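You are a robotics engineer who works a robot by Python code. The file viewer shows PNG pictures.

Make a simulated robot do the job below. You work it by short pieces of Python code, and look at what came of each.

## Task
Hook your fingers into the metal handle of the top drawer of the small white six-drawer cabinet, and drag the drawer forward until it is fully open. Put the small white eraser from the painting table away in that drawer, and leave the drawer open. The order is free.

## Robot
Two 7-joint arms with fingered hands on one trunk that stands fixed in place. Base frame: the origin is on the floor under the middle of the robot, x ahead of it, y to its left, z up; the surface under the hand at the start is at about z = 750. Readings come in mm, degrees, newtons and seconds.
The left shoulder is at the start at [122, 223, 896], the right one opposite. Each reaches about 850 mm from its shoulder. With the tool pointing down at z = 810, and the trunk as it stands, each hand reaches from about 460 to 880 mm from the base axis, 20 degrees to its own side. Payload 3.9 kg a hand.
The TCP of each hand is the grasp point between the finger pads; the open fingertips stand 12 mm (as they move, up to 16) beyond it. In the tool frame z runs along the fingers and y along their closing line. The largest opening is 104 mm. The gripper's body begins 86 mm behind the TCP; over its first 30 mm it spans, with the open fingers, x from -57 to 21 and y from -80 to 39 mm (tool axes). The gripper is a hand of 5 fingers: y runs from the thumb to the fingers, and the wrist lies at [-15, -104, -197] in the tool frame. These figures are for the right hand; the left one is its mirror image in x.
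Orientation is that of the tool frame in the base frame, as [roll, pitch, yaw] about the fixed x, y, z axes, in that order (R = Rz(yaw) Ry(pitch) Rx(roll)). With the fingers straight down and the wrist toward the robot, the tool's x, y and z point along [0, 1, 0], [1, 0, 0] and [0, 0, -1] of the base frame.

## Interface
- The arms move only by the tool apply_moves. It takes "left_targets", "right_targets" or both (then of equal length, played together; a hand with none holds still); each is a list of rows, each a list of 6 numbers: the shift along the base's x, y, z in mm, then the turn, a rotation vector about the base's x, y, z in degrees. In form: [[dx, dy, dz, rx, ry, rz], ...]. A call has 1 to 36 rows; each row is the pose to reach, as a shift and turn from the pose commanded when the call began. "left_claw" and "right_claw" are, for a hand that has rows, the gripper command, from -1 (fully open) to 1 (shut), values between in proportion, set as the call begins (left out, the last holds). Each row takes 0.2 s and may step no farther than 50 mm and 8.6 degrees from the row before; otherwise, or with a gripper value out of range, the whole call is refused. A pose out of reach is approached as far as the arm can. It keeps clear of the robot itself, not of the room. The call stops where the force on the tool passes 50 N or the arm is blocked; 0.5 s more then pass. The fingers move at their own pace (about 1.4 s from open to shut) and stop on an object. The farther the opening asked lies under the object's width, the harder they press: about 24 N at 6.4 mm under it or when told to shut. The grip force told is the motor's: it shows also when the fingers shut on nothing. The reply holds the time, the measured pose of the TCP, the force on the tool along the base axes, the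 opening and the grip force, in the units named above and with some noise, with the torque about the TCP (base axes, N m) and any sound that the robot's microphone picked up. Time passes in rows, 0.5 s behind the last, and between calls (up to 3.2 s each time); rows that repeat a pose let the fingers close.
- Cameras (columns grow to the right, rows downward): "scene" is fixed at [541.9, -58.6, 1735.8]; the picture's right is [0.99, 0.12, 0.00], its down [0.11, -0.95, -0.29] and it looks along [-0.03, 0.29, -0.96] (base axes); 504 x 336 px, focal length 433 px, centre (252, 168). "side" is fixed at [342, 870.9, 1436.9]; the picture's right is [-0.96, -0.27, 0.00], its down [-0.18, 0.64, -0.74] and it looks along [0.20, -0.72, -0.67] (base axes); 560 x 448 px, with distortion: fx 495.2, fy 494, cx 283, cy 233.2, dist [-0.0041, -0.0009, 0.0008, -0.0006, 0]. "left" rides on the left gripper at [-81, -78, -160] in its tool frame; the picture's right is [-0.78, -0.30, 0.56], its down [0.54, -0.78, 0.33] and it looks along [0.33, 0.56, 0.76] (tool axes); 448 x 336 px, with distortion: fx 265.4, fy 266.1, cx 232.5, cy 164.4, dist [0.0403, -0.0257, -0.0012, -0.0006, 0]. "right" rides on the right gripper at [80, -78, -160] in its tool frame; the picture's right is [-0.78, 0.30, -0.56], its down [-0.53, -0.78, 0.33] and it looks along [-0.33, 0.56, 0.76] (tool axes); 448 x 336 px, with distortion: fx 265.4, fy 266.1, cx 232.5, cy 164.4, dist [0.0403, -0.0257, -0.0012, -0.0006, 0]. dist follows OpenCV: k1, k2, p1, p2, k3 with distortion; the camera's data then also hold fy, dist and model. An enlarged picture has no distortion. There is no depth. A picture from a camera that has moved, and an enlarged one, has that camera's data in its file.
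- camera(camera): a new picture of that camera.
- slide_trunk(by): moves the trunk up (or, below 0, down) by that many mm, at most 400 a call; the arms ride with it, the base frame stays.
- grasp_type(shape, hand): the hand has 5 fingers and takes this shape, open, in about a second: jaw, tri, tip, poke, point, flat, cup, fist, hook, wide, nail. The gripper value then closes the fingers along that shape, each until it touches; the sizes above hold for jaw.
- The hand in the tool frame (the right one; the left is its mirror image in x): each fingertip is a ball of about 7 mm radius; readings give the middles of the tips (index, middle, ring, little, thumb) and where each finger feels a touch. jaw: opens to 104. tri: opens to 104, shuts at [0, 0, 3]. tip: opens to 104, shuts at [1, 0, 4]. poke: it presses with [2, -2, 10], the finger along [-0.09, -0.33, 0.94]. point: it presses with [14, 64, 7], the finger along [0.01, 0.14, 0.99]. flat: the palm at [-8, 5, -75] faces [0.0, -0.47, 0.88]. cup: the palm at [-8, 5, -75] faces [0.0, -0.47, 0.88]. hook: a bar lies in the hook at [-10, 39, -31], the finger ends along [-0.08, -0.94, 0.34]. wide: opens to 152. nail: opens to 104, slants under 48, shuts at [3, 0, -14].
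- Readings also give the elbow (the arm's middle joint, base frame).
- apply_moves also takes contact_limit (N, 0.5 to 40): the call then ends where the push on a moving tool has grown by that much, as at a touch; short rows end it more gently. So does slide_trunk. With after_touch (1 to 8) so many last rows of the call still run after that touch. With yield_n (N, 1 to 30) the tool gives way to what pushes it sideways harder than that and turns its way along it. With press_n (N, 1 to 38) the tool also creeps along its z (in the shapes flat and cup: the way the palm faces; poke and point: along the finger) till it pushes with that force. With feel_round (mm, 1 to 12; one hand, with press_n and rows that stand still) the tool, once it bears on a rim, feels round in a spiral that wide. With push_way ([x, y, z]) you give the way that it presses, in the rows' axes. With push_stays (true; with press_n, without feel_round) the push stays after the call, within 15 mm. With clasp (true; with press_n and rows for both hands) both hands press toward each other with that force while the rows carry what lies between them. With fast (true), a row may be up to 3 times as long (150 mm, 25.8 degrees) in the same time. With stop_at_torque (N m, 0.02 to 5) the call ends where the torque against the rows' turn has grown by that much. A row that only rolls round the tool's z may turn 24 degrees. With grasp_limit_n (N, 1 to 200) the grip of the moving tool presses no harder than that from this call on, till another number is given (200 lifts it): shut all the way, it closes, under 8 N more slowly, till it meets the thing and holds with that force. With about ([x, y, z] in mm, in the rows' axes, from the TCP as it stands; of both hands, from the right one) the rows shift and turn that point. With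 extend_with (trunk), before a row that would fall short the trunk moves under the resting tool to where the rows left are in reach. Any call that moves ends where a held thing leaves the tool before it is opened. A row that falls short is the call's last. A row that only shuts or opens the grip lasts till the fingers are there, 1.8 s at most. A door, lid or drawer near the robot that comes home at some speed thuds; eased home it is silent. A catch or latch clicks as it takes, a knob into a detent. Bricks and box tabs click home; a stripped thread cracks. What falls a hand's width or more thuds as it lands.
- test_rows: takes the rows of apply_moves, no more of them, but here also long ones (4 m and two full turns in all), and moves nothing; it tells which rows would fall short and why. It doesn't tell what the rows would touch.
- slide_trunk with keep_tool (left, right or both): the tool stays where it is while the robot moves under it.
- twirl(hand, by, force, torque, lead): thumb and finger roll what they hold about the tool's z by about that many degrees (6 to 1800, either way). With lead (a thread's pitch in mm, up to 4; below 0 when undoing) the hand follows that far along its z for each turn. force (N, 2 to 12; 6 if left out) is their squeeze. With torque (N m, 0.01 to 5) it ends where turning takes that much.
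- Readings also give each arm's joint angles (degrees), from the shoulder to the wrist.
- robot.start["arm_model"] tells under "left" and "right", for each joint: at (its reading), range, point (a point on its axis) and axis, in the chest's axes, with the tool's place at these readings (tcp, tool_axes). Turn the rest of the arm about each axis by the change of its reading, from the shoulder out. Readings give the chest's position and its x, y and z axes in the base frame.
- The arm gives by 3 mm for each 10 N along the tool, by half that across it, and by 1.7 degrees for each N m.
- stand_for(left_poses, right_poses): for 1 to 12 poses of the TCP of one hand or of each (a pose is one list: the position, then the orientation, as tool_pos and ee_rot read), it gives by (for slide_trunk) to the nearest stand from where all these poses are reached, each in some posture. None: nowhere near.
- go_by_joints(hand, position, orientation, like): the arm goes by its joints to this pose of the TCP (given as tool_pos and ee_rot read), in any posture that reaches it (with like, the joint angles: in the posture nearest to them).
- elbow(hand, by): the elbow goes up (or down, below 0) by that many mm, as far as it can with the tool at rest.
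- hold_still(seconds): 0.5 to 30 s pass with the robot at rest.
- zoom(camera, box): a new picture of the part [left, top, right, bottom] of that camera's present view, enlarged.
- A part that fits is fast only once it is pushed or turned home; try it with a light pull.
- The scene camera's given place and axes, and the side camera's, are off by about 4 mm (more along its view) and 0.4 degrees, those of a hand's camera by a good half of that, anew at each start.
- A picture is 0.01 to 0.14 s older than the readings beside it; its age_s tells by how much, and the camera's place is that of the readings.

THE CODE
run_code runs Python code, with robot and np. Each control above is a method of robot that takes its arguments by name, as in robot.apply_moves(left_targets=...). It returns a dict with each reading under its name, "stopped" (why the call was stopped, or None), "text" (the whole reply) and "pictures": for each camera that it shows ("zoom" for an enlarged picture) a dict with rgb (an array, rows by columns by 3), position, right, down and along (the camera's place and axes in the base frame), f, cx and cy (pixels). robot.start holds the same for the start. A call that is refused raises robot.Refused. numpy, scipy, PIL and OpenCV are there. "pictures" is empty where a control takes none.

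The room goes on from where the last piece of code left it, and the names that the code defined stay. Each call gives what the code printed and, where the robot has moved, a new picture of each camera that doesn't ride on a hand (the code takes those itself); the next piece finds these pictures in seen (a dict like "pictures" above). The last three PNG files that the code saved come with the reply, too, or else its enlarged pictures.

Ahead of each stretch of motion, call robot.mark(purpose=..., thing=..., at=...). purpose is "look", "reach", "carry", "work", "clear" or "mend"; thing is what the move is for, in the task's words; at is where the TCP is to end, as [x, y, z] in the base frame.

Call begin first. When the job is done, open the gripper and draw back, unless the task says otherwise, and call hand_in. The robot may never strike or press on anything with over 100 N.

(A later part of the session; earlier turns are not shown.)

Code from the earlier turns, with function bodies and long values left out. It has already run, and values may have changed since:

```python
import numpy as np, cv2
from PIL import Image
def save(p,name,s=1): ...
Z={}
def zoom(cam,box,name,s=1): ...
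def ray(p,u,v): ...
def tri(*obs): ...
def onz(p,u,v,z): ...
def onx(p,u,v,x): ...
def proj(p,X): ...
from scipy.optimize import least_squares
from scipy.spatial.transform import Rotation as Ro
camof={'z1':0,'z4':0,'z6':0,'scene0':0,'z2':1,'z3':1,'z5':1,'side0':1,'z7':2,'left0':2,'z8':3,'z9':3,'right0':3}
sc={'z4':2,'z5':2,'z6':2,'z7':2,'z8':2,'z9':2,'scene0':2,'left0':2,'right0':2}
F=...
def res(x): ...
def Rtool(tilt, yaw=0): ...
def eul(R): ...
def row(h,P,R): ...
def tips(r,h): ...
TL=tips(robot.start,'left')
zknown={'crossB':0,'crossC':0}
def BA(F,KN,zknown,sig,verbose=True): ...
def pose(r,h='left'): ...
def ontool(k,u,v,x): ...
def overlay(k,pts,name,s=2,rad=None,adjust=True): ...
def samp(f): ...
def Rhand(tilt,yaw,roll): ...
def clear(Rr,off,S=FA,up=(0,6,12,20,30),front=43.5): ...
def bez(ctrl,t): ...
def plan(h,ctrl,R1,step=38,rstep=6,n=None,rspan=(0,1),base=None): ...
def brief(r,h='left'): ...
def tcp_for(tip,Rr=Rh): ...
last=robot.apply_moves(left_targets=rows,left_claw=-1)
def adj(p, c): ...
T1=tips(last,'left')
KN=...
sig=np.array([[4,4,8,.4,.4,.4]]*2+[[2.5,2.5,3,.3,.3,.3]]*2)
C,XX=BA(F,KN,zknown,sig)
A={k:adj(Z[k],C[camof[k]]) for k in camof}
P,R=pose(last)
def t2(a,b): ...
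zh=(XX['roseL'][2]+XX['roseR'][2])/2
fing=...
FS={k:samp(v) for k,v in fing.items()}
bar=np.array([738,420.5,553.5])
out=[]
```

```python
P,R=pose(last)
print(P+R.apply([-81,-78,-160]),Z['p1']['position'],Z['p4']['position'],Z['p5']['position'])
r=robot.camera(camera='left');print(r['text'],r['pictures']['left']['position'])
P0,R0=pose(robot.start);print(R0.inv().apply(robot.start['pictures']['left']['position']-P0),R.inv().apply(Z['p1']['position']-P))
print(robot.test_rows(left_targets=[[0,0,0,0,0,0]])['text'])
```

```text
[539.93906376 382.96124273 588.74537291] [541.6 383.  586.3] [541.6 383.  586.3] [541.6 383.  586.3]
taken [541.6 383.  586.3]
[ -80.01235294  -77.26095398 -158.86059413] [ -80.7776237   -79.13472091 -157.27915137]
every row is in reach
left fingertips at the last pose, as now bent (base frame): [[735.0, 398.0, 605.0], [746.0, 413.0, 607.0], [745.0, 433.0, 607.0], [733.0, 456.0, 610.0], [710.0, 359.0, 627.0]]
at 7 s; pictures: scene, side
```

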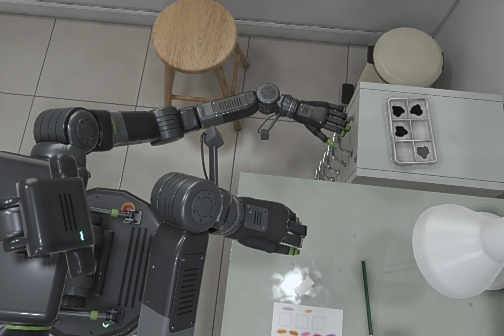

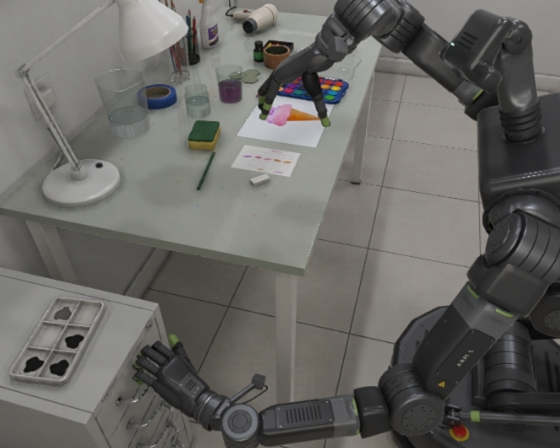

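```python
Rh=Rhand(31,-17.5,6)
Pcur=np.array([733,412.2,568.5]);Rcur=pose(last)[1]
Pin=tcp_for(bar+[28.3,-7.5,-13.5],Rh);print(Pin)
rv=(Rh*Rcur.inv()).as_rotvec(degrees=True)
rows=[]
dz=Pin[2]-Pcur[2]
for i,f in enumerate(np.linspace(0,1,11)[1:]):
    w=min(1,f/0.45);w=1-(1-w)**1.6
    rows.append([w*(Pin[0]-Pcur[0]),w*(Pin[1]-Pcur[1]),f*dz]+list(w*rv))
print(np.round(rows,1))
robot.mark(purpose='reach',thing='metal handle of the top drawer',at=Pin.round().tolist())
last=robot.apply_moves(left_targets=np.round(rows,2).tolist(),contact_limit=8);brief(last)
print(tips(last,'left').round(1))
p=robot.camera(camera='left')['pictures']['left'];Z['q1']=p;save(p,'q1.png',2)
zoom('side',[90,320,200,430],'q2',2)
zoom('scene',[300,95,385,170],'q3',2)
```

```text
[755.52191054 410.37650989 501.84426534]
[[  7.5  -0.6  -6.7  -0.7  -1.2  -0.3]
 [ 13.7  -1.1 -13.3  -1.2  -2.2  -0.6]
 [ 18.6  -1.5 -20.   -1.7  -2.9  -0.9]
 [ 21.9  -1.8 -26.7  -2.   -3.4  -1. ]
 [ 22.5  -1.8 -33.3  -2.   -3.5  -1. ]
 [ 22.5  -1.8 -40.   -2.   -3.5  -1. ]
 [ 22.5  -1.8 -46.7  -2.   -3.5  -1. ]
 [ 22.5  -1.8 -53.3  -2.   -3.5  -1. ]
 [ 22.5  -1.8 -60.   -2.   -3.5  -1. ]
 [ 22.5  -1.8 -66.7  -2.   -3.5  -1. ]]
stopped: None
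time: 10.7
left_tool_pos: [756.1, 408.3, 503.0]
left_ee_rot: [121.2, -5.9, 72.6]
left_force: [1.4, -1.1, 0.6]
left_moment: [0.05, 0.09, -0.03]
left_opening: 39.9
left_finger_force: 0.0
left_shape: hook
left_fingertips: [[-7.9, 33.1, -16.1], [9.7, 36.9, -11.1], [28.1, 31.6, -15.3], [47.0, 20.2, -29.2], [-49.4, 48.9, -41.5]]
left_touch: [[-12.9, 44.9, -30.1], -, -, [51.3, 28.2, -38.4], -]
left_joint angles: [60.2, 21.1, 22.6, 23.8, 118.1, -57.0, -130.7]
left_elbow: [317.5, 347.3, 667.4]
left joints allow a turn about the tool's z of: [0.0, -230.0]
trunk travel left (down, up): [-50.0, 341.0]
chest position: [87.9, 0.9, 911.9]
[[755.8 396.2 538.6]
 [767.  411.  541.1]
 [766.5 430.6 540.7]
 [755.2 454.1 540.1]
 [729.8 358.2 560.9]]
q2 (445, 560, 3) {'position': array([ 342. ,  870.9, 1436.9]), 'right': array([-0.9627, -0.2705,  0.    ]), 'down': array([-0.1809,  0.6437, -0.7436]), 'along': array([ 0.2011, -0.7159, -0.6686]), 'f': 1999.9, 'cx': 837.0, 'cy': -351.3, 'age_s': 0.109}
q3 (336, 504, 3) {'position': array([ 541.9,  -58.6, 1735.8]), 'right': array([0.9933, 0.1153, 0.    ]), 'down': array([ 0.1103, -0.9498, -0.2929]), 'along': array([-0.0338,  0.2909, -0.9562]), 'f': 1940.4, 'cx': -153.4, 'cy': 327.0, 'age_s': 0.124}
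at 11 s; pictures: scene, side, q1.png, q2.png, q3.png
```

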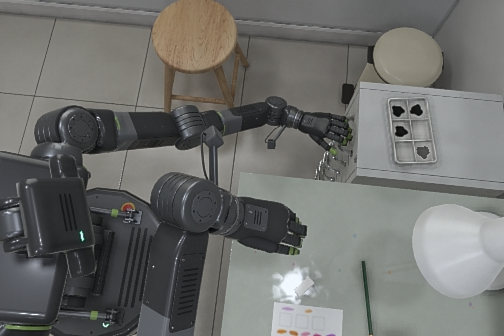

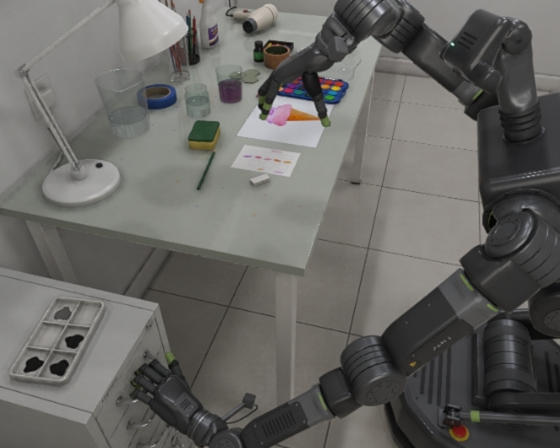

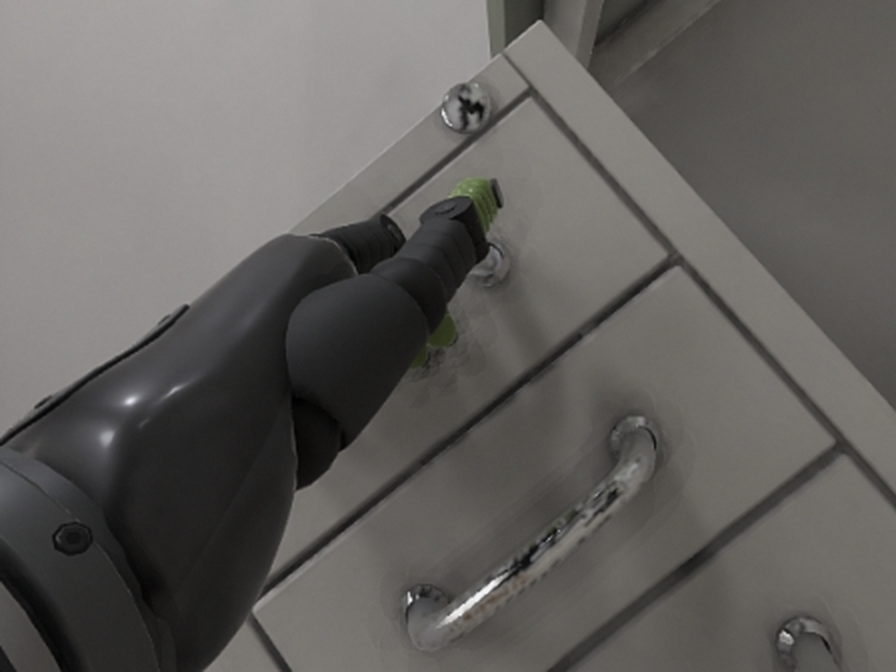

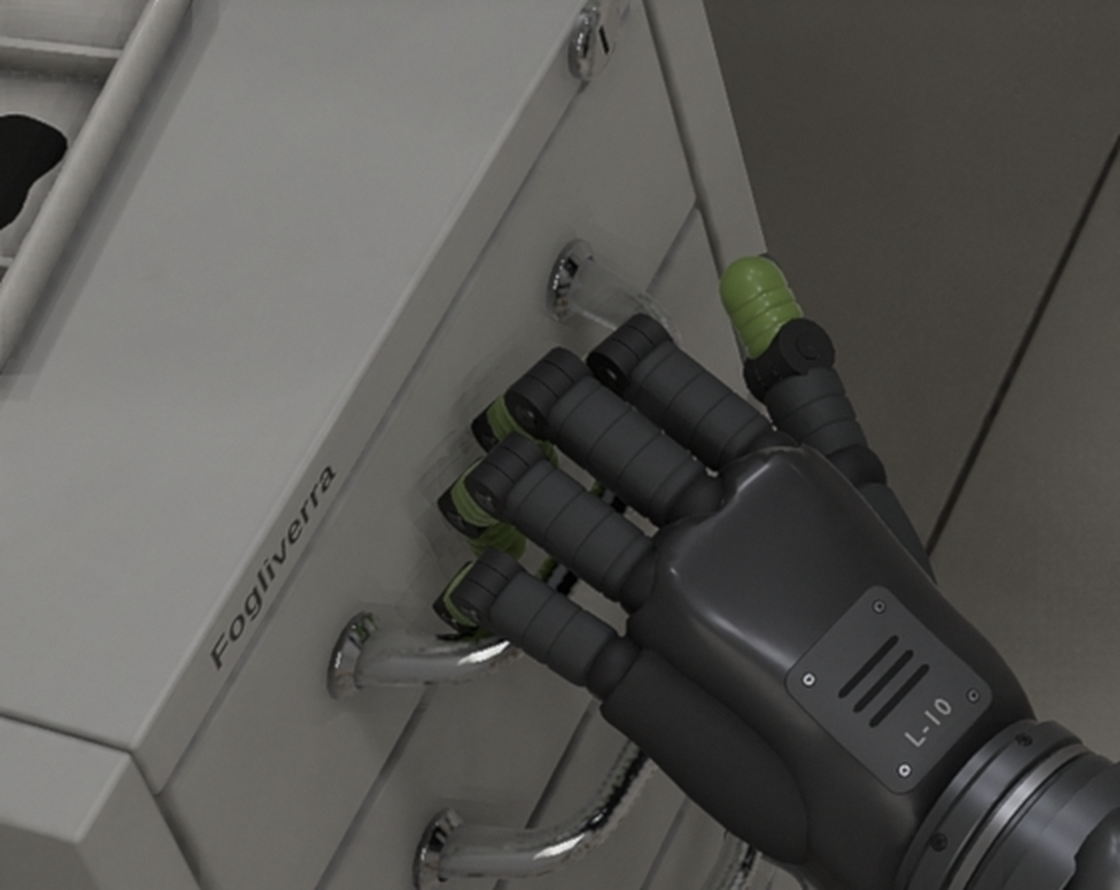

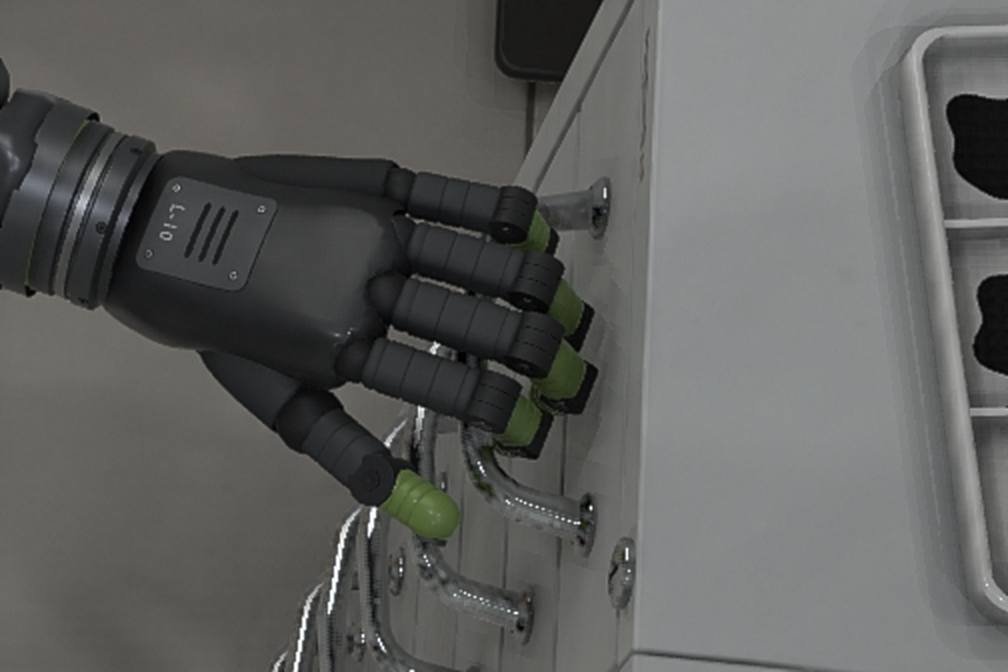

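```python
print(onz(A['z1'],207,253,620),onz(A['z1'],504,283,620),onz(A['left0'],510/2,27/2,620),onz(A['left0'],392/2,133/2,620))
rows=[[-float(d),0,0,0,0,0] for d in np.linspace(0,380,20)[1:]]
t=robot.test_rows(left_targets=rows)['text'];print(t)
Phook=pose(last)[0]
if t.startswith('every row'):
    robot.mark(purpose='work',thing='top drawer',at=(Phook+[-300,0,0]).round().tolist())
    last=robot.apply_moves(left_targets=rows,contact_limit=16);brief(last)
    p=robot.camera(camera='left')['pictures']['left'];Z['r1']=p;save(p,'r1.png',2)
    zoom('side',[70,280,350,448],'r2',2)
    zoom('scene',[190,60,390,190],'r3',2)
```

```text
[780.1 302.5 620. ] [1083.2  303.7  620. ] [1186.1  283.8  620. ] [1190.8  559.4  620. ]
every row is in reach
left fingertips at the last pose, as now bent (base frame): [[375.0, 397.0, 538.0], [386.0, 413.0, 541.0], [385.0, 432.0, 540.0], [374.0, 455.0, 541.0], [348.0, 360.0, 561.0]]
stopped: stopped in row 17 (left hand): the force on the tool changed by as much as was asked; the commanded pose now lies on the row's line, as far along as the tool got
time: 24.5
left_tool_pos: [437.6, 408.2, 503.7]
left_ee_rot: [122.1, -5.5, 71.8]
left_force: [7.9, -0.7, 1.3]
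left_moment: [-0.03, 0.38, -0.16]
left_opening: 39.9
left_finger_force: 0.2
left_shape: hook
left_fingertips: [[-8.6, 34.0, -17.8], [9.7, 36.9, -11.1], [28.1, 31.6, -15.3], [47.0, 20.2, -29.2], [-49.4, 48.9, -41.5]]
left_touch: [[-11.8, 45.4, -27.0], -, -, [49.4, 26.9, -36.7], -]
left_joint angles: [-1.3, 11.8, 38.4, 91.1, 127.5, -58.6, -112.2]
left_elbow: [4.1, 303.0, 604.2]
left joints allow a turn about the tool's z of: [290.0, -110.0]
trunk travel left (down, up): [-50.0, 341.0]
chest position: [88.9, 1.4, 910.7]
stopped in row 17 (left hand): the force on the tool changed by as much as was asked; the commanded pose now lies on the row's line, as far along as the tool got
r2 (445, 560, 3) {'position': array([ 342. ,  870.9, 1436.9]), 'right': array([-0.9627, -0.2705,  0.    ]), 'down': array([-0.1809,  0.6437, -0.7436]), 'along': array([ 0.2011, -0.7159, -0.6686]), 'f': 990.2, 'cx': 425.8, 'cy': -28.2, 'age_s': 0.107}
r3 (336, 504, 3) {'position': array([ 541.9,  -58.6, 1735.8]), 'right': array([0.9933, 0.1153, 0.    ]), 'down': array([ 0.1103, -0.9498, -0.2929]), 'along': array([-0.0338,  0.2909, -0.9562]), 'f': 1091.5, 'cx': 156.2, 'cy': 276.4, 'age_s': 0.121}
at 24 s; pictures: scene, side, r1.png, r2.png, r3.png
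```

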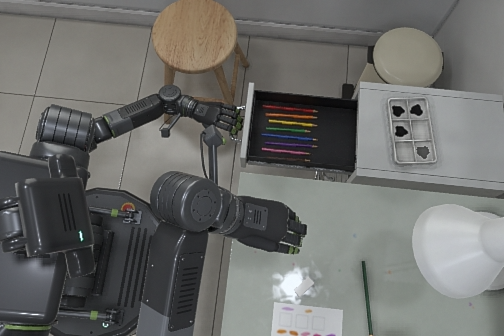

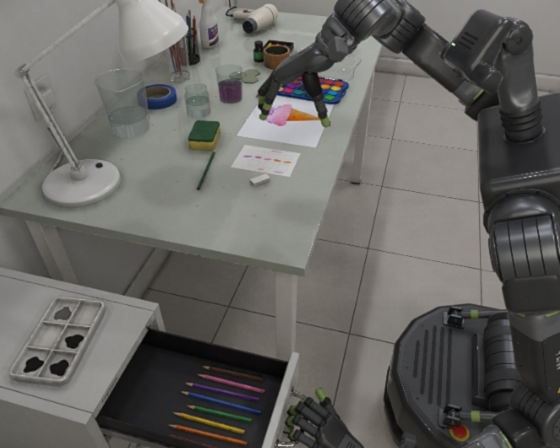

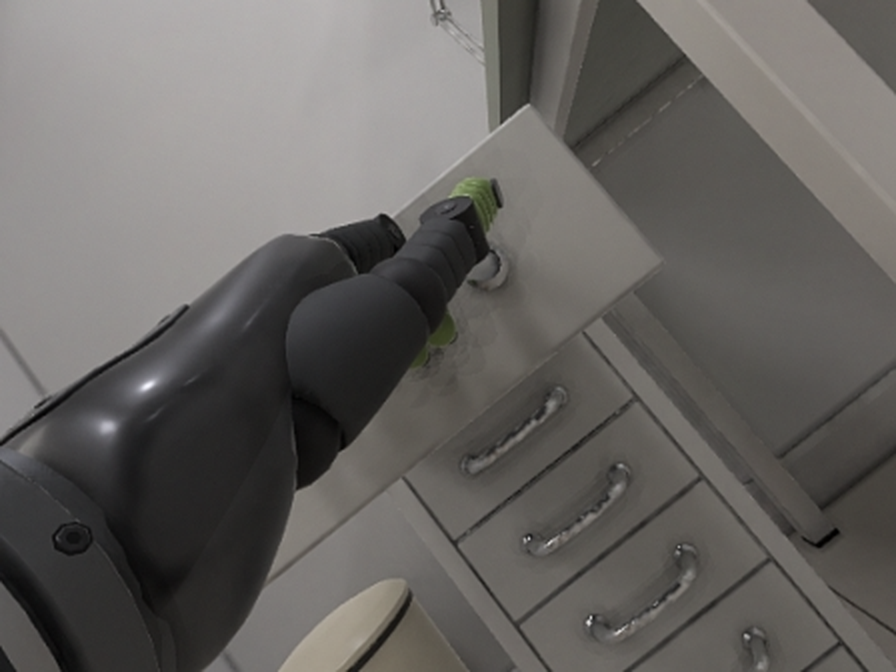

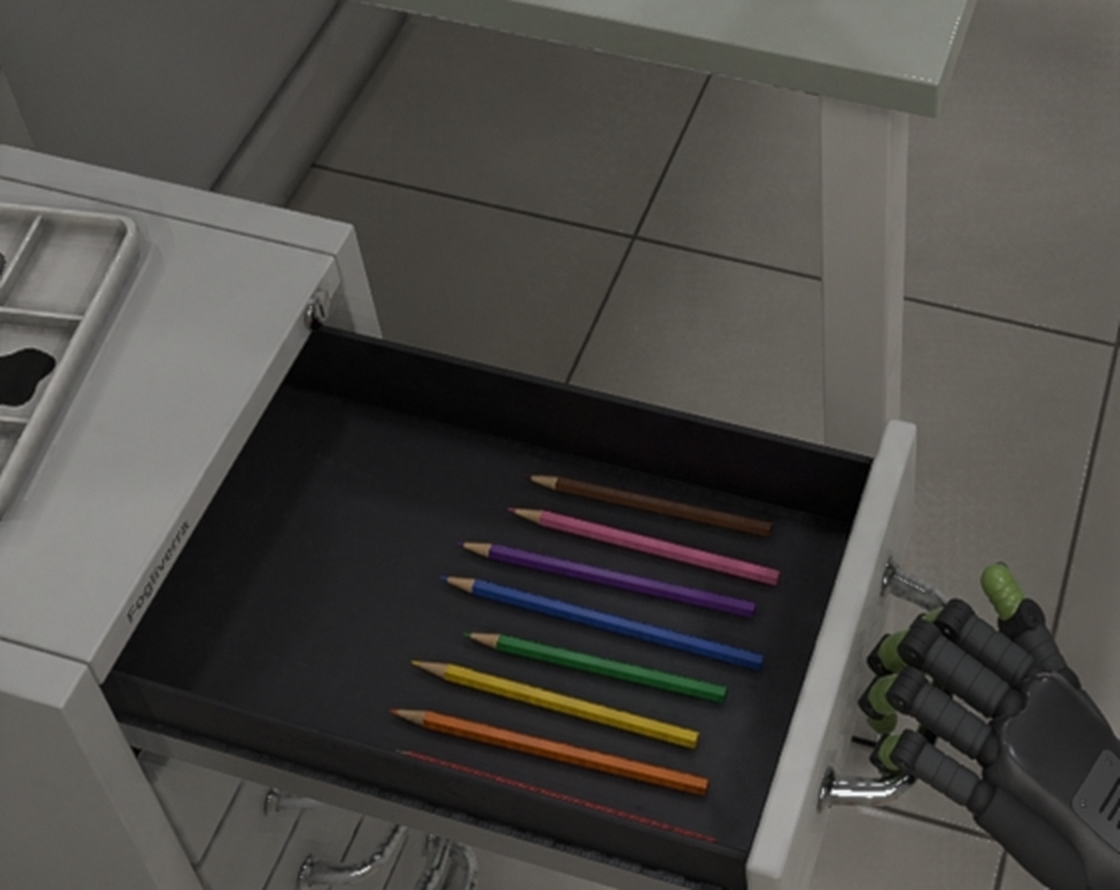

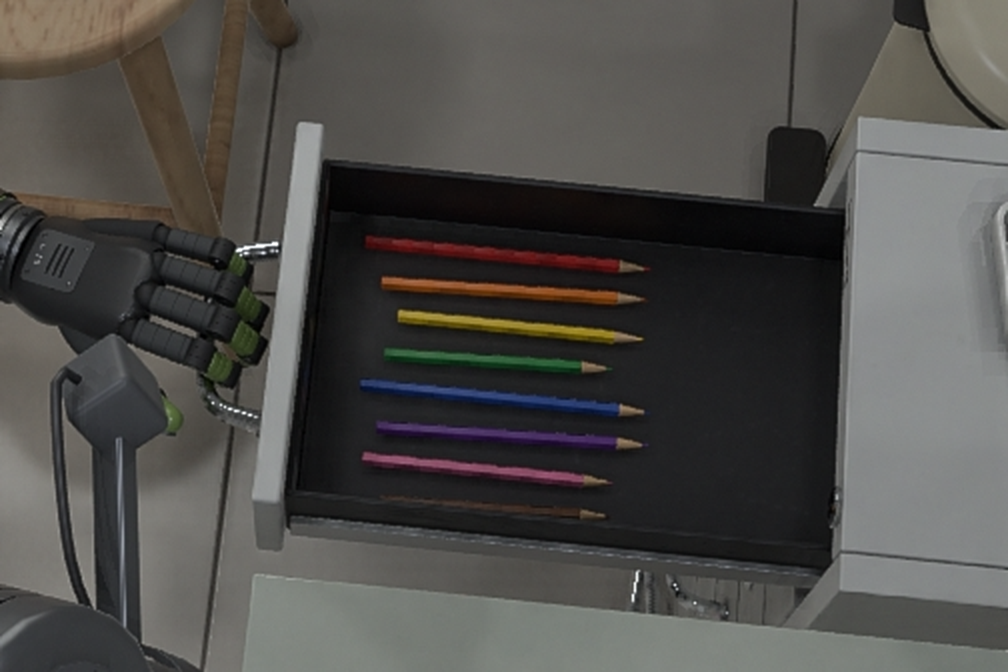

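```python
zoom('scene',[220,75,290,175],'s0',1)
robot.mark(purpose='work',thing='top drawer',at=(pose(last)[0]+[-4,0,0]).round().tolist())
last=robot.apply_moves(left_targets=[[-float(d),0,0,0,0,0] for d in np.arange(2.5,26,2.5)],contact_limit=14);brief(last)
zoom('scene',[220,75,290,175],'s1',1)
g=[cv2.cvtColor(np.asarray(Z[k]['rgb']).astype(np.uint8),cv2.COLOR_RGB2GRAY).astype(np.float32) for k in ['s0','s1']]
Image.fromarray(np.hstack([Z['s0']['rgb'],Z['s1']['rgb']]).astype(np.uint8)).save('cmp.png')
for y in [45,55,260,275]:
    o=[]
    for im in g:
        d=np.diff(im[y-2:y+3].mean(0))[190:300];o.append((int(d.argmax()+190),int(d.argmin()+190)))
    print(y,o)
```

```text
s0 (336, 504, 3) {'position': array([ 541.9,  -58.6, 1735.8]), 'right': array([0.9933, 0.1153, 0.    ]), 'down': array([ 0.1103, -0.9498, -0.2929]), 'along': array([-0.0338,  0.2909, -0.9562]), 'f': 1455.3, 'cx': 241.9, 'cy': 312.5, 'age_s': 0.121}
stopped: stopped in row 5 (left hand): the force on the tool changed by as much as was asked; the commanded pose now lies on the row's line, as far along as the tool got
time: 26.1
left_tool_pos: [437.6, 408.7, 503.4]
left_ee_rot: [122.5, -5.4, 71.8]
left_force: [10.1, -1.4, 1.3]
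left_moment: [-0.01, 0.49, -0.15]
left_opening: 39.3
left_finger_force: 0.1
left_shape: hook
left_fingertips: [[-7.2, 31.6, -16.7], [9.7, 36.9, -11.1], [28.1, 31.6, -15.3], [47.1, 20.6, -31.1], [-49.4, 48.9, -41.5]]
left_touch: [[-12.9, 44.4, -28.1], -, -, [48.9, 25.9, -37.2], -]
left_joint angles: [-1.3, 11.9, 38.4, 91.5, 127.0, -58.4, -111.4]
left_elbow: [3.1, 301.6, 601.5]
left joints allow a turn about the tool's z of: [290.0, -110.0]
trunk travel left (down, up): [-50.0, 341.0]
chest position: [88.9, 1.3, 910.6]
stopped in row 5 (left hand): the force on the tool changed by as much as was asked; the commanded pose now lies on the row's line, as far along as the tool got
s1 (336, 504, 3) {'position': array([ 541.9,  -58.6, 1735.8]), 'right': array([0.9933, 0.1153, 0.    ]), 'down': array([ 0.1103, -0.9498, -0.2929]), 'along': array([-0.0338,  0.2909, -0.9562]), 'f': 1455.3, 'cx': 241.9, 'cy': 312.5, 'age_s': 0.106}
45 [(228, 246), (228, 246)]
55 [(227, 247), (227, 247)]
260 [(203, 223), (203, 223)]
275 [(202, 222), (202, 222)]
at 26 s; pictures: scene, side, s0.png, s1.png, cmp.png
```

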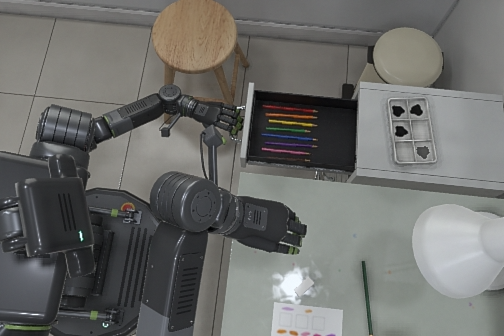

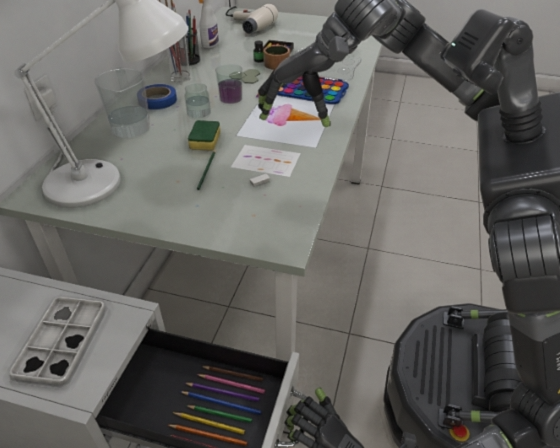

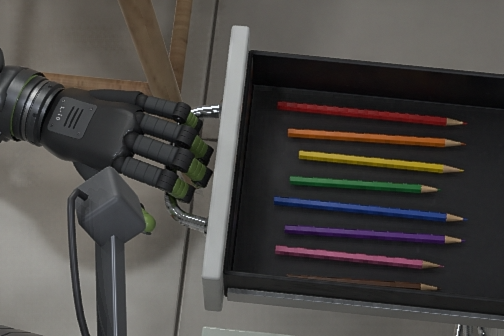

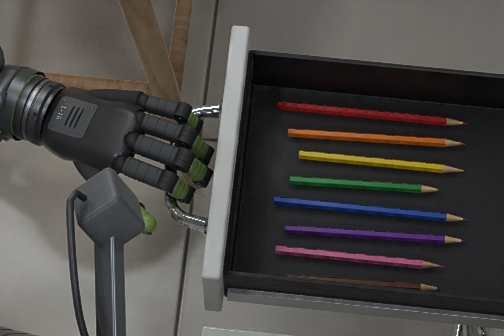

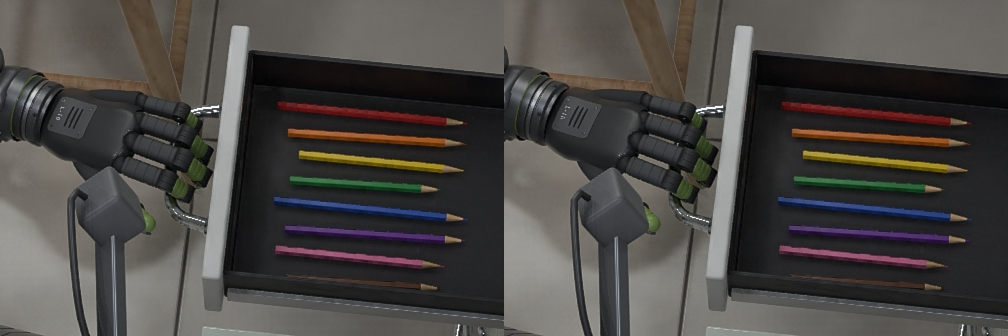

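```python
camof.update({'r2':1,'r3':0,'r1':2});sc.update({'r2':2,'r3':2,'r1':2})
A={k:adj(Z[k],C[camof[k]]) for k in camof}
def t3(a,b): 
    X,e=tri((A['r2'],a[0]/2,a[1]/2),(A['r3'],b[0]/2,b[1]/2));return X.tolist(),e[0]
print('orange tip',t3((392,711),(647,300)),'blue tip',t3((443,578),(648,412)),'purple tip',t3((461,545),(648,445)),'pink tip',t3((510,510),(612,483)),'yellow',t3((411,662),(644,339)))
print('blue end',t3((760,662),(362,385)))
print('front top R outer',t3((915,427),(253,500)),'front top L outer',t3((778,876),(298,123)))
print('wall R top front',t3((871,459),(288,491)),'wall L top front',t3((748,856),(325,161)))
for z in (575,580,585):print(z,onz(A['r3'],830/2,543/2,z),onz(A['r3'],843/2,211/2,z))
for z in (505,510,515,520):print(z,onz(A['r3'],600/2,237/2,z),onz(A['r2'],520/2,440/2,z))
E=np.array([XX[k] for k in ['e1','e2','e3','e4']]);print(E.mean(0),np.linalg.norm(E[0]-E[1]),np.linalg.norm(E[1]-E[2]))
d=(E[0]-E[3])+(E[1]-E[2]);print(np.degrees(np.arctan2(d[1],d[0])))
# lamp head
print('lamp',tri((A['scene0'],885/2,503/2),(A['side0'],153,38)))
for tilt,yaw in [(90,-43),(90,0),(90,20),(80,0),(70,0),(60,0)]:
    e=eul(Rhand(tilt,yaw,0)).tolist()
    print(tilt,yaw,[robot.stand_for(left_poses=[list(p)+e])['text'][:90] for p in [(648,-23,755),(720,420,520),(690,420,520)]])
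```

```text
orange tip ([680.6, 480.1, 520.3], 0.3) blue tip ([686.0, 408.7, 521.2], 0.0) purple tip ([686.6, 388.4, 519.8], 1.0) pink tip ([668.6, 362.8, 520.7], 0.5) yellow ([681.3, 454.8, 521.3], 0.7)
blue end ([517.4, 407.6, 520.3], 0.2)
front top R outer ([466.9, 305.4, 595.3], 0.3) front top L outer ([466.2, 534.1, 596.8], 0.7)
wall R top front ([485.1, 318.3, 578.5], 1.0) wall L top front ([483.5, 521.7, 577.4], 1.0)
575 [784.3 322.  575. ] [783.3 523.7 575. ]
580 [783.3 320.3 580. ] [782.3 521.2 580. ]
585 [782.2 318.7 585. ] [781.2 518.6 585. ]
505 [651.3 525.5 505. ] [686.7 312.3 505. ]
510 [650.8 523.1 510. ] [684.8 315.3 510. ]
515 [650.4 520.7 515. ] [683.  318.2 515. ]
520 [650.  518.3 520. ] [681.1 321.2 520. ]
[648.39457247 -23.15909142 761.3692147 ] 18.779073192714016 43.58841271506948
47.21513866833784
lamp (array([ 817.9,   39.6, 1086.8]), [8.8, 8.8])
90 -43 ['by: 100.0', 'by: None', 'by: None']
90 0 ['by: 0.0', 'by: 0.0', 'by: 0.0']
90 20 ['by: 0.0', 'by: 0.0', 'by: 0.0']
80 0 ['by: 0.0', 'by: 0.0', 'by: 0.0']
70 0 ['by: 0.0', 'by: 0.0', 'by: 0.0']
60 0 ['by: 0.0', 'by: 0.0', 'by: 0.0']
at 26 s; pictures: scene, side
```

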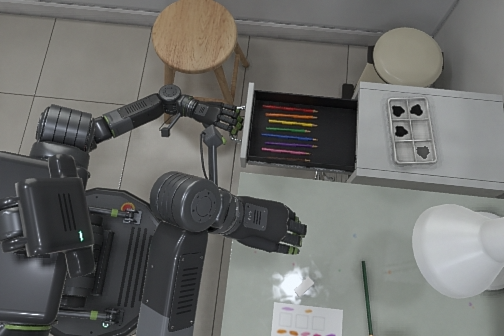

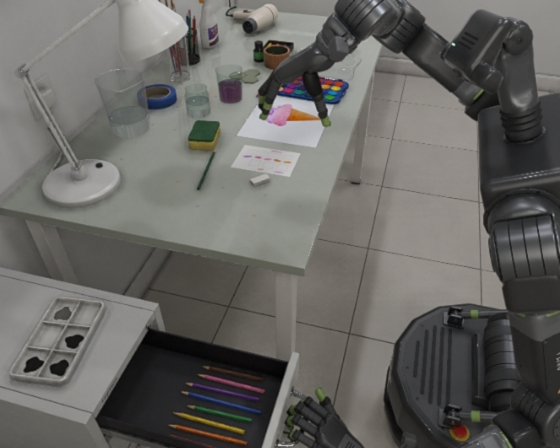

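```python
print(robot.stand_for(left_poses=[[648,-23,755]+eul(Rhand(90,-43,0)).tolist()],right_poses=[[470,-330,1000,180,0,90]])['text'])
def rel(h,P,R,base=None):
    P0,R0=base if base else pose(last,h)
    return [float(x) for x in list(np.array(P)-P0)+list((R*R0.inv()).as_rotvec(degrees=True))]
for yaw in [-43,-35,-25]:
    Rg=Rhand(90,yaw,0)
    L=[rel('left',[440,408,600],Rh),rel('left',[470,380,850],Rhand(70,-25,0)),rel('left',[620,30,850],Rg),rel('left',[648,-23,800],Rg),rel('left',[648,-23,755],Rg)]
    Rr=[rel('right',[520,-50,985],Rtool(90))]+[rel('right',[470,-330,1000],Rtool(90))]*4
    print(yaw,robot.test_rows(left_targets=L,right_targets=Rr)['text'])
```

```text
by: 100.0
-43 left hand would fall short: row 3, 4, 5 (row 3: joint 2 at its end (1 is at the shoulder); short by 15.0 mm and 1.0 degrees; the last pose is in reach with the trunk moved by 50.0 mm; with extend_with the robot looks for a place from which the rows are in reach)
left fingertips at the last pose, as now bent (base frame): [[664.0, -50.0, 772.0], [680.0, -40.0, 767.0], [688.0, -23.0, 771.0], [692.0, -1.0, 787.0], [647.0, -91.0, 797.0]]
right fingertips at the last pose, as now bent (base frame): [[526.0, -326.0, 997.0], [527.0, -343.0, 996.0], [527.0, -360.0, 1000.0], [525.0, -375.0, 1019.0], [409.0, -332.0, 998.0]]
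-35 left hand would fall short: row 3, 4, 5 (row 3: joint 2 at its end (1 is at the shoulder); short by 20.0 mm and 1.0 degrees; the last pose is in reach with the trunk moved by 50.0 mm; with extend_with the robot looks for a place from which the rows are in reach)
left fingertips at the last pose, as now bent (base frame): [[668.0, -47.0, 772.0], [682.0, -35.0, 767.0], [688.0, -17.0, 771.0], [689.0, 5.0, 787.0], [657.0, -90.0, 797.0]]
right fingertips at the last pose, as now bent (base frame): [[526.0, -326.0, 997.0], [527.0, -343.0, 996.0], [527.0, -360.0, 1000.0], [525.0, -375.0, 1019.0], [409.0, -332.0, 998.0]]
-25 left hand would fall short: row 3, 4, 5 (row 3: joint 2 at its end (1 is at the shoulder); short by 27.0 mm and 1.0 degrees; another posture of the arm reaches the last pose; with extend_with the robot looks for a place from which the rows are in reach)
left fingertips at the last pose, as now bent (base frame): [[672.0, -43.0, 772.0], [684.0, -29.0, 767.0], [686.0, -10.0, 771.0], [684.0, 12.0, 787.0], [669.0, -87.0, 797.0]]
right fingertips at the last pose, as now bent (base frame): [[526.0, -326.0, 997.0], [527.0, -343.0, 996.0], [527.0, -360.0, 1000.0], [525.0, -375.0, 1019.0], [409.0, -332.0, 998.0]]
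at 26 s; pictures: scene, side
```

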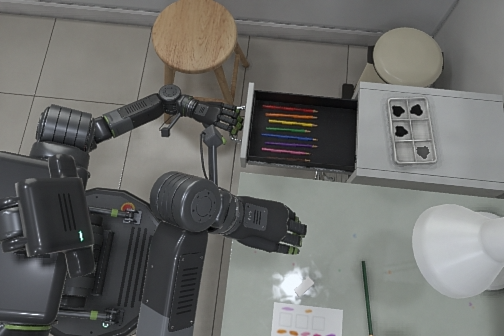

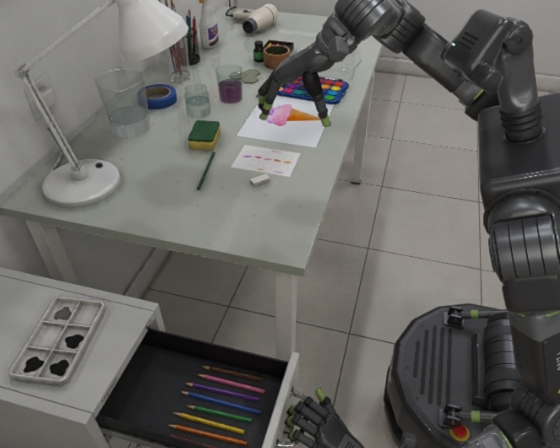

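```python
def Rpick(yaw,lean,tilt=90): return Rhand(tilt,yaw,0)*Ro.from_euler('y',-lean,degrees=True)
print(Rpick(-43,10).apply([15,-104,-197]),Rpick(-43,0).apply([15,-104,-197]))
for yaw,lean,tilt in [(-43,5,90),(-43,8,90),(-43,12,90),(-43,16,90),(-43,20,90),(-50,8,90),(-43,0,80),(-43,8,84)]:
    Rg=Rpick(yaw,lean,tilt)
    L=[rel('left',[440,408,600],Rh),rel('left',[470,380,850],Rhand(70,-25,0)),rel('left',[635,30,830],Rg),rel('left',[648,-23,800],Rg),rel('left',[648,-23,755],Rg)]
    Rr=[rel('right',[520,-50,985],Rtool(90))]+[rel('right',[470,-330,1000],Rtool(90))]*4
    print(yaw,lean,tilt,robot.test_rows(left_targets=L,right_targets=Rr)['text'].split('\n')[0])
AM=robot.start['arm_model']['left']
def fk(q,r=None):
    r=r or last
    T=np.eye(4);pts=[]
    for i in range(7):
        p=np.array(AM['point'][i]);a=np.array(AM['axis'][i]);a=a/np.linalg.norm(a)
        pts.append((T@np.r_[p,1])[:3])
        Rm=Ro.from_rotvec(a*np.radians(q[i]-AM['at'][i])).as_matrix();M=np.eye(4);M[:3,:3]=Rm;M[:3,3]=p-Rm@p;T=T@M
    Cx=np.array(r['chest axes']).T;c=np.array(r['chest position'])
    return c+Cx@(T@np.r_[AM['tcp'],1])[:3],Ro.from_matrix(Cx@T[:3,:3]@np.array(AM['tool_axes']).T),np.array([c+Cx@p for p in pts])
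P_,R_,pts=fk(last['left_joint angles']);print(P_,eul(R_),pts.round())
lo,hi=np.array(AM['range']).T
def ik(P,R,q0,q3=None):
    def f(q):
        p,r,_=fk(q);e=list(p-P)+list(3*(r*R.inv()).as_rotvec(degrees=True))+list(0.002*(q-q0))
        if q3 is not None:e.append(q[2]-q3)
        return e
    s=least_squares(f,q0);return s.x.round(0),round(s.cost,2),fk(s.x)[2][3].round()
for lean in [0,12]:
  for q3 in [0,20,40,60,80]:
    print(lean,ik(np.array([648,-23,755]),Rpick(-43,lean),np.array([90,0,40,70,110,-80,-30.]),q3))
```

```text
[-42.65595472 106.75012417 191.40240468] [-65.83080957  81.89813497 197.        ]
-43 5 90 left hand would fall short: row 3, 4, 5 (row 3: joint 2 at its end (1 is at the shoulder); short by 15.0 mm and 1.0 degrees; the last pose is in reach with the trunk moved by 50.0 mm; with extend_with the robot looks for a place from which the rows are in reach)
-43 8 90 left hand would fall short: row 3, 4, 5 (row 3: joint 2 at its end (1 is at the shoulder); short by 13.0 mm and 1.0 degrees; the last pose is in reach with the trunk moved by 50.0 mm; with extend_with the robot looks for a place from which the rows are in reach)
-43 12 90 left hand would fall short: row 3, 4, 5 (row 3: joint 2 at its end (1 is at the shoulder); short by 11.0 mm and 1.0 degrees; the last pose is in reach with the trunk moved by 50.0 mm; with extend_with the robot looks for a place from which the rows are in reach)
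-43 16 90 left hand would fall short: row 3, 4, 5 (row 3: joint 2 at its end (1 is at the shoulder); short by 9.0 mm and 1.0 degrees; the last pose is in reach with the trunk moved by 50.0 mm; with extend_with the robot looks for a place from which the rows are in reach)
-43 20 90 left hand would fall short: row 3, 4, 5 (row 3: joint 2 at its end (1 is at the shoulder); short by 7.0 mm and 1.0 degrees; another posture of the arm reaches the last pose; with extend_with the robot looks for a place from which the rows are in reach)
-50 8 90 left hand would fall short: row 3, 4, 5 (row 3: joint 2 at its end (1 is at the shoulder); short by 15.0 mm and 1.0 degrees; the last pose is in reach with the trunk moved by 50.0 mm; with extend_with the robot looks for a place from which the rows are in reach)
-43 0 80 left hand would fall short: row 4, 5 (row 4: joint 2 at its end (1 is at the shoulder); short by 46.0 mm and 0.0 degrees; another posture of the arm reaches the last pose; with extend_with the robot looks for a place from which the rows are in reach)
-43 8 84 left hand would fall short: row 4, 5 (row 4: joint 2 at its end (1 is at the shoulder); short by 53.0 mm and 0.0 degrees; another posture of the arm reaches the last pose; with extend_with the robot looks for a place from which the rows are in reach)
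[437.60708022 406.72927888 507.03767936] [122.31256392  -5.55537357  71.75621095] [[123. 153. 896.]
 [123. 222. 896.]
 [ 83. 243. 808.]
 [  4. 302. 601.]
 [ 71. 365. 564.]
 [230. 489. 526.]
 [282. 471. 530.]]
0 (array([  77.,  -26.,   -0.,   85.,    0., -108.,  -26.]), np.float64(0.03), array([371.,  79., 736.]))
0 (array([  80.,  -41.,   20.,   85.,  -22., -104.,  -43.]), np.float64(0.04), array([342.,  11., 773.]))
0 (array([ 89., -52.,  40.,  85., -37., -98., -55.]), np.float64(0.05), array([323., -26., 819.]))
0 (array([100., -57.,  60.,  85., -47., -92., -62.]), np.float64(0.06), array([312., -44., 862.]))
0 (array([114., -60.,  80.,  85., -55., -86., -67.]), np.float64(0.07), array([305., -51., 899.]))
12 (array([  79.,  -20.,   -0.,   81.,   16., -108.,  -16.]), np.float64(0.02), array([389., 112., 738.]))
12 (array([  82.,  -34.,   20.,   81.,   -7., -110.,  -33.]), np.float64(0.03), array([367.,  44., 768.]))
12 (array([  90.,  -44.,   40.,   81.,  -25., -106.,  -46.]), np.float64(0.04), array([351.,   2., 812.]))
12 (array([ 101.,  -51.,   60.,   80.,  -39., -100.,  -55.]), np.float64(0.05), array([341., -20., 855.]))
12 (array([113., -53.,  80.,  80., -49., -94., -61.]), np.float64(0.06), array([334., -29., 897.]))
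at 26 s; pictures: scene, side
```

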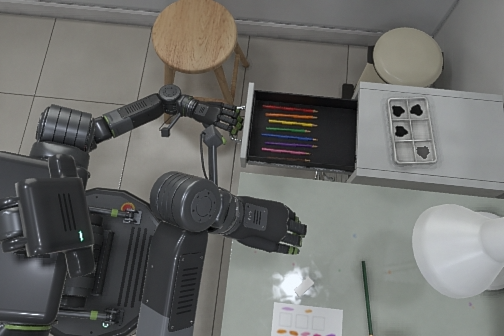

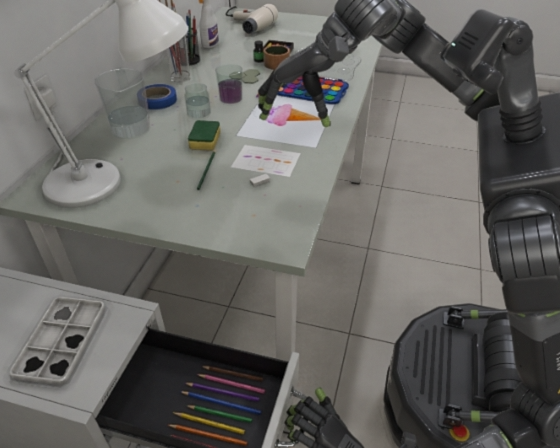

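```python
def family(P,R,q0,q3s):
    q=np.array(q0,float)
    for q3 in q3s:
        s,c,e=ik(np.array(P,float),R,q,q3);q=s.copy();print(q3,s,c,e,'OK' if (s>=lo).all() and (s<=hi).all() else 'out')
print('pick');family([648,-23,755],Rpick(-43,0),[77,-26,0,85,0,-108,-26],[0,-15,-30,-45,-60,-75,-90,-105])
print('pick high');family([648,-23,850],Rpick(-43,0),[77,-26,0,85,0,-108,-26],[0,-30,-45,-60,-75,-90,-105])
print('place');family([712,432,520],Rpick(0,0),[70,20,0,40,90,-70,-60],[60,30,0,-30,-60,-90])
print('place high');family([680,400,850],Rpick(0,0),[70,20,0,80,90,-70,-60],[60,30,0,-30,-60,-90])
print('over handle');family([440,408,700],Rhand(50,-20,0),last['left_joint angles'],[38,20,0,-20,-40])
```

```text
pick
0 [  77.  -26.    0.   85.    0. -108.  -26.] 0.0 [371.  79. 736.] out
-15 [  79.  -13.  -15.   85.   19. -105.  -11.] 0.0 [395. 145. 729.] OK
-30 [ 84.  -1. -30.  85.  36. -98.   2.] 0.0 [416. 210. 748.] OK
-45 [ 91.   9. -45.  85.  51. -89.  11.] 0.0 [430. 261. 785.] OK
-60 [100.  16. -60.  85.  62. -79.  18.] 0.0 [436. 297. 832.] OK
-75 [110.  20. -75.  85.  72. -69.  22.] 0.0 [437. 316. 883.] OK
-90 [121.  21. -90.  85.  82. -59.  25.] 0.0 [433. 323. 934.] OK
-105 [ 131.   20. -105.   85.   92.  -48.   26.] 0.0 [425. 316. 985.] OK
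pick high
0 [  91.  -24.    0.   80.    6. -115.  -20.] 0.0 [408.  90. 801.] out
-30 [  98.   -1.  -30.   80.   44. -104.    5.] 0.01 [443. 207. 822.] OK
-45 [104.   8. -45.  80.  59. -94.  13.] 0.0 [447. 255. 858.] OK
-60 [113.  14. -60.  80.  71. -84.  18.] 0.0 [445. 287. 902.] OK
-75 [122.  18. -75.  80.  83. -74.  20.] 0.0 [436. 306. 948.] OK
-90 [132.  19. -90.  80.  94. -64.  20.] 0.0 [423. 312. 995.] OK
-105 [ 142.   18. -105.   80.  106.  -54.   18.] 0.0 [ 406.  306. 1040.] OK
place
60 [ 78.  -2.  60.  61. -17. -69. -53.] 0.03 [395. 231. 713.] OK
30 [ 66.  10.  30.  61.   7. -71. -33.] 0.0 [351. 292. 670.] OK
0 [ 61.  27.   0.  61.  30. -65. -14.] 0.0 [317. 372. 677.] OK
-30 [ 66.  42. -30.  61.  50. -55.   0.] 0.0 [305. 433. 722.] OK
-60 [ 78.  50. -60.  61.  64. -44.  10.] 0.0 [310. 463. 774.] OK
-90 [ 93.  53. -90.  61.  77. -34.  15.] 0.0 [324. 471. 822.] OK
place high
60 [ 113.  -10.   60.   78.  -49. -100.  -54.] 0.05 [449. 181. 902.] OK
30 [  98.    5.   30.   78.  -15. -113.  -33.] 0.01 [441. 262. 823.] OK
0 [  91.   28.    0.   78.   26. -110.   -6.] 0.01 [398. 377. 805.] OK
-30 [ 98.  47. -30.  78.  54. -96.  11.] 0.01 [350. 455. 849.] OK
-60 [113.  57. -60.  78.  71. -84.  17.] 0.0 [318. 486. 904.] OK
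-90 [132.  59. -90.  78.  84. -73.  20.] 0.0 [298. 494. 954.] OK
over handle
38 [-18.  37.  51. 127. 102. -41. -43.] 89.33 [-34. 434. 700.] OK
20 [-19.  38.  50. 126. 103. -39. -44.] 475.54 [-35. 436. 703.] OK
0 [-20.  39.  49. 126. 104. -36. -46.] 1261.89 [-36. 438. 707.] OK
-20 [-21.  39.  47. 126. 105. -34. -48.] 2422.83 [-38. 441. 711.] OK
-40 [-22.  40.  46. 126. 107. -30. -50.] 3956.35 [-40. 444. 716.] OK
at 26 s; pictures: none, as the robot has not moved
```

```python
P0,R0=pose(last)
Pv=np.array([500,370,900.]);Rv=Rhand(90,-30,0)
first=[[3,0,0.5],[5,0,2.5],[5.3,0,7],[5.3,0,14],[5,0,24],[4,0,37],[1,0,54]]
Pa=P0+first[-1]
rest=np.array(plan('left',[Pa+[-20,0,110],[440,410,830],Pv],Rv,base=(Pa,R0),n=14,rspan=(0.1,1)))
rest[:,:3]+=first[-1]
# keep the speed going where the two parts join
L=[f+[0,0,0] for f in first]+rest[1:].round(2).tolist()
d=np.diff(np.r_[np.zeros((1,6)),L],axis=0);print(np.linalg.norm(d[:,:3],axis=1).round(),np.linalg.norm(d[:,3:],axis=1).round(1))
Rr=plan('right',[[520,-100,1000],[490,-270,990]],Rtool(90),n=len(L))
t=robot.test_rows(left_targets=L,right_targets=Rr)['text'];print(t)
if t.startswith('every row'):
    robot.mark(purpose='clear',thing='metal handle of the top drawer',at=Pv.tolist())
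    last=robot.apply_moves(left_targets=L,right_targets=Rr);print(last['text'])
    zoom('scene',[220,75,290,175],'s2',1)
```

```text
[ 3.  3.  5.  7. 10. 13. 17. 31. 24. 28. 31. 33. 34. 34. 33. 31. 28. 24.
 19. 12.] [0.  0.  0.  0.  0.  0.  0.  0.  3.3 5.  5.5 5.9 6.1 6.1 5.9 5.5 5.  4.3
 3.3 2.2]
every row is in reach
left fingertips at the last pose, as now bent (base frame): [[522.0, 348.0, 917.0], [535.0, 361.0, 912.0], [539.0, 380.0, 916.0], [539.0, 402.0, 932.0], [515.0, 304.0, 942.0]]
right fingertips at the last pose, as now bent (base frame): [[546.0, -266.0, 987.0], [547.0, -283.0, 986.0], [547.0, -300.0, 990.0], [545.0, -315.0, 1009.0], [429.0, -272.0, 988.0]]
time: 31.1
left_tool_pos: [499.3, 370.2, 898.2]
left_ee_rot: [178.4, -1.0, 60.0]
left_force: [0.0, 0.1, 0.1]
left_moment: [-0.03, -0.03, 0.0]
left_opening: 39.8
left_finger_force: 0.0
left_shape: hook
left_fingertips: [[-6.9, 32.6, -16.9], [9.7, 36.9, -11.1], [28.1, 31.6, -15.3], [45.7, 21.2, -30.2], [-49.4, 48.9, -41.5]]
left_joint angles: [-36.0, 98.2, 95.7, 106.9, 105.4, -83.8, -0.6]
left_elbow: [184.0, 542.8, 927.3]
right_tool_pos: [490.1, -272.9, 988.8]
right_ee_rot: [179.9, -0.1, 90.0]
right_force: [0.3, -0.3, -0.6]
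right_moment: [0.0, 0.01, 0.02]
right_opening: 103.7
right_finger_force: 0.1
right_shape: jaw
right_fingertips: [[5.7, 58.3, 3.1], [-11.3, 58.8, 4.1], [-28.1, 59.4, 0.3], [-43.0, 57.2, -18.0], [0.1, -59.5, 1.9]]
right_joint angles: [150.3, 60.2, -74.6, 109.5, -85.3, 104.1, -130.1]
right_elbow: [262.3, -499.4, 1005.7]
left joints allow a turn about the tool's z of: [80.0, -170.0]
right joints allow a turn about the tool's z of: [50.0, -40.0]
trunk travel left (down, up): [-50.0, 341.0]
chest position: [89.1, -0.1, 909.0]
chest axes: [[0.9145, -0.0002, -0.4046], [0.0, 1.0, -0.0005], [0.4046, 0.0004, 0.9145]]
s2 (336, 504, 3) {'position': array([ 541.9,  -58.6, 1735.8]), 'right': array([0.9933, 0.1153, 0.    ]), 'down': array([ 0.1103, -0.9498, -0.2929]), 'along': array([-0.0338,  0.2909, -0.9562]), 'f': 1455.3, 'cx': 241.9, 'cy': 312.5, 'age_s': 0.106}
at 31 s; pictures: scene, side, s2.png
```

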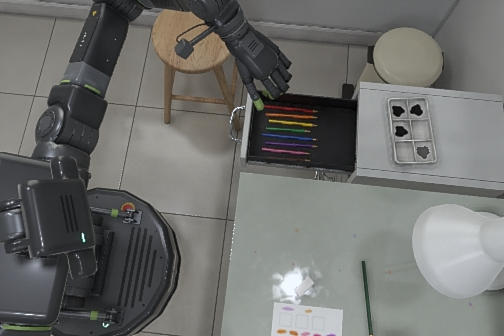

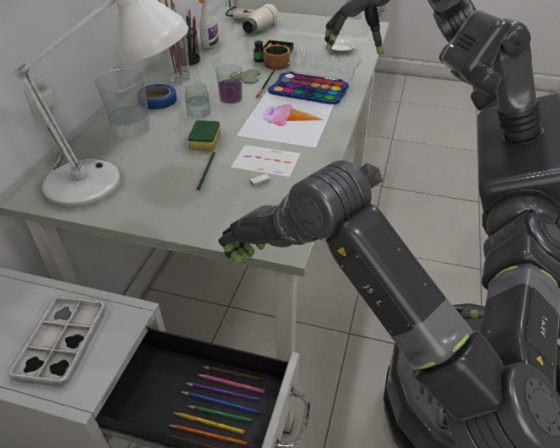

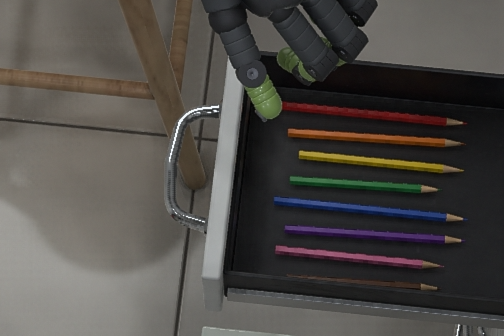

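```python
Rg=Rpick(-42.8,0);Eg=np.array([648.4,-23.2])
Ppg=np.array([*Eg,815.])
L=plan('left',[[600,150,910],[Eg[0],Eg[1],890],Ppg],Rg)
print(len(L),robot.test_rows(left_targets=L+[rel('left',[*Eg,760],Rg)])['text'])
q0=np.array(last['left_joint angles']);
for qt in [ik(Ppg,Rg,np.array([110,20,-75,85,72,-69,22.]),q3)[0] for q3 in (-60,-80,-100)]:
    print(qt)
    for w in np.linspace(0,1,6):
        p,r,pts=fk(q0+(qt-q0)*w);print('  ',p.round(),eul(r).round(),pts[3].round())
print('same branch');family(Ppg,Rg,[-60,160,90,85,80,-60,25],[75,90,105,120])
```

```text
16 left hand would fall short: row 11, 12, 13, 14, 15, 16, 17 (row 11: joint 2 at its end (1 is at the shoulder); short by 4.0 mm and 0.0 degrees; another posture of the arm reaches the last pose; with extend_with the robot looks for a place from which the rows are in reach)
left fingertips at the last pose, as now bent (base frame): [[666.0, -51.0, 778.0], [682.0, -40.0, 772.0], [689.0, -23.0, 776.0], [694.0, -3.0, 791.0], [650.0, -92.0, 803.0]]
[109.  15. -60.  82.  68. -82.  18.]
   [497. 368. 902.] [178.  -1.  60.] [180. 542. 930.]
   [476. 485. 849.] [176.   9.  82.] [115. 548. 864.]
   [504. 479. 748.] [178.  26.  90.] [136. 523. 765.]
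   [592. 338. 702.] [180.  36.  80.] [241. 466. 710.]
   [651. 134. 748.] [178.  28.  61.] [369. 385. 751.]
   [650. -26. 819.] [179.  -0.  47.] [444. 289. 878.]
[122.  20. -80.  82.  82. -69.  22.]
   [497. 368. 902.] [178.  -1.  60.] [180. 542. 930.]
   [486. 467. 851.] [175.  12.  81.] [120. 548. 868.]
   [526. 444. 763.] [175.  30.  86.] [149. 526. 775.]
   [609. 289. 736.] [175.  40.  74.] [259. 475. 736.]
   [647.  93. 779.] [175.  30.  56.] [381. 401. 799.]
   [653. -19. 819.] [180.  -1.  48.] [434. 314. 943.]
[ 135.   20. -100.   82.   97.  -55.   22.]
   [497. 368. 902.] [178.  -1.  60.] [180. 542. 930.]
   [492. 452. 850.] [173.  15.  79.] [122. 548. 867.]
   [544. 406. 773.] [171.  36.  80.] [161. 525. 776.]
   [620. 227. 766.] [168.  45.  64.] [280. 472. 753.]
   [632.  36. 800.] [172.  33.  49.] [395. 398. 842.]
   [652. -22. 818.] [180.   0.  48.] [ 418.  314. 1005.]
same branch
75 [-42. 161.  75.  82. 101. -52.  21.] 0.0 [ 413.  310. 1020.] out
90 [-52. 160.  90.  82.  89. -62.  23.] 0.0 [427. 317. 973.] out
105 [-62. 161. 105.  82.  79. -72.  21.] 0.0 [438. 310. 924.] out
120 [-71. 165. 120.  82.  68. -82.  18.] 0.0 [443. 291. 876.] out
at 31 s; pictures: scene, side
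```

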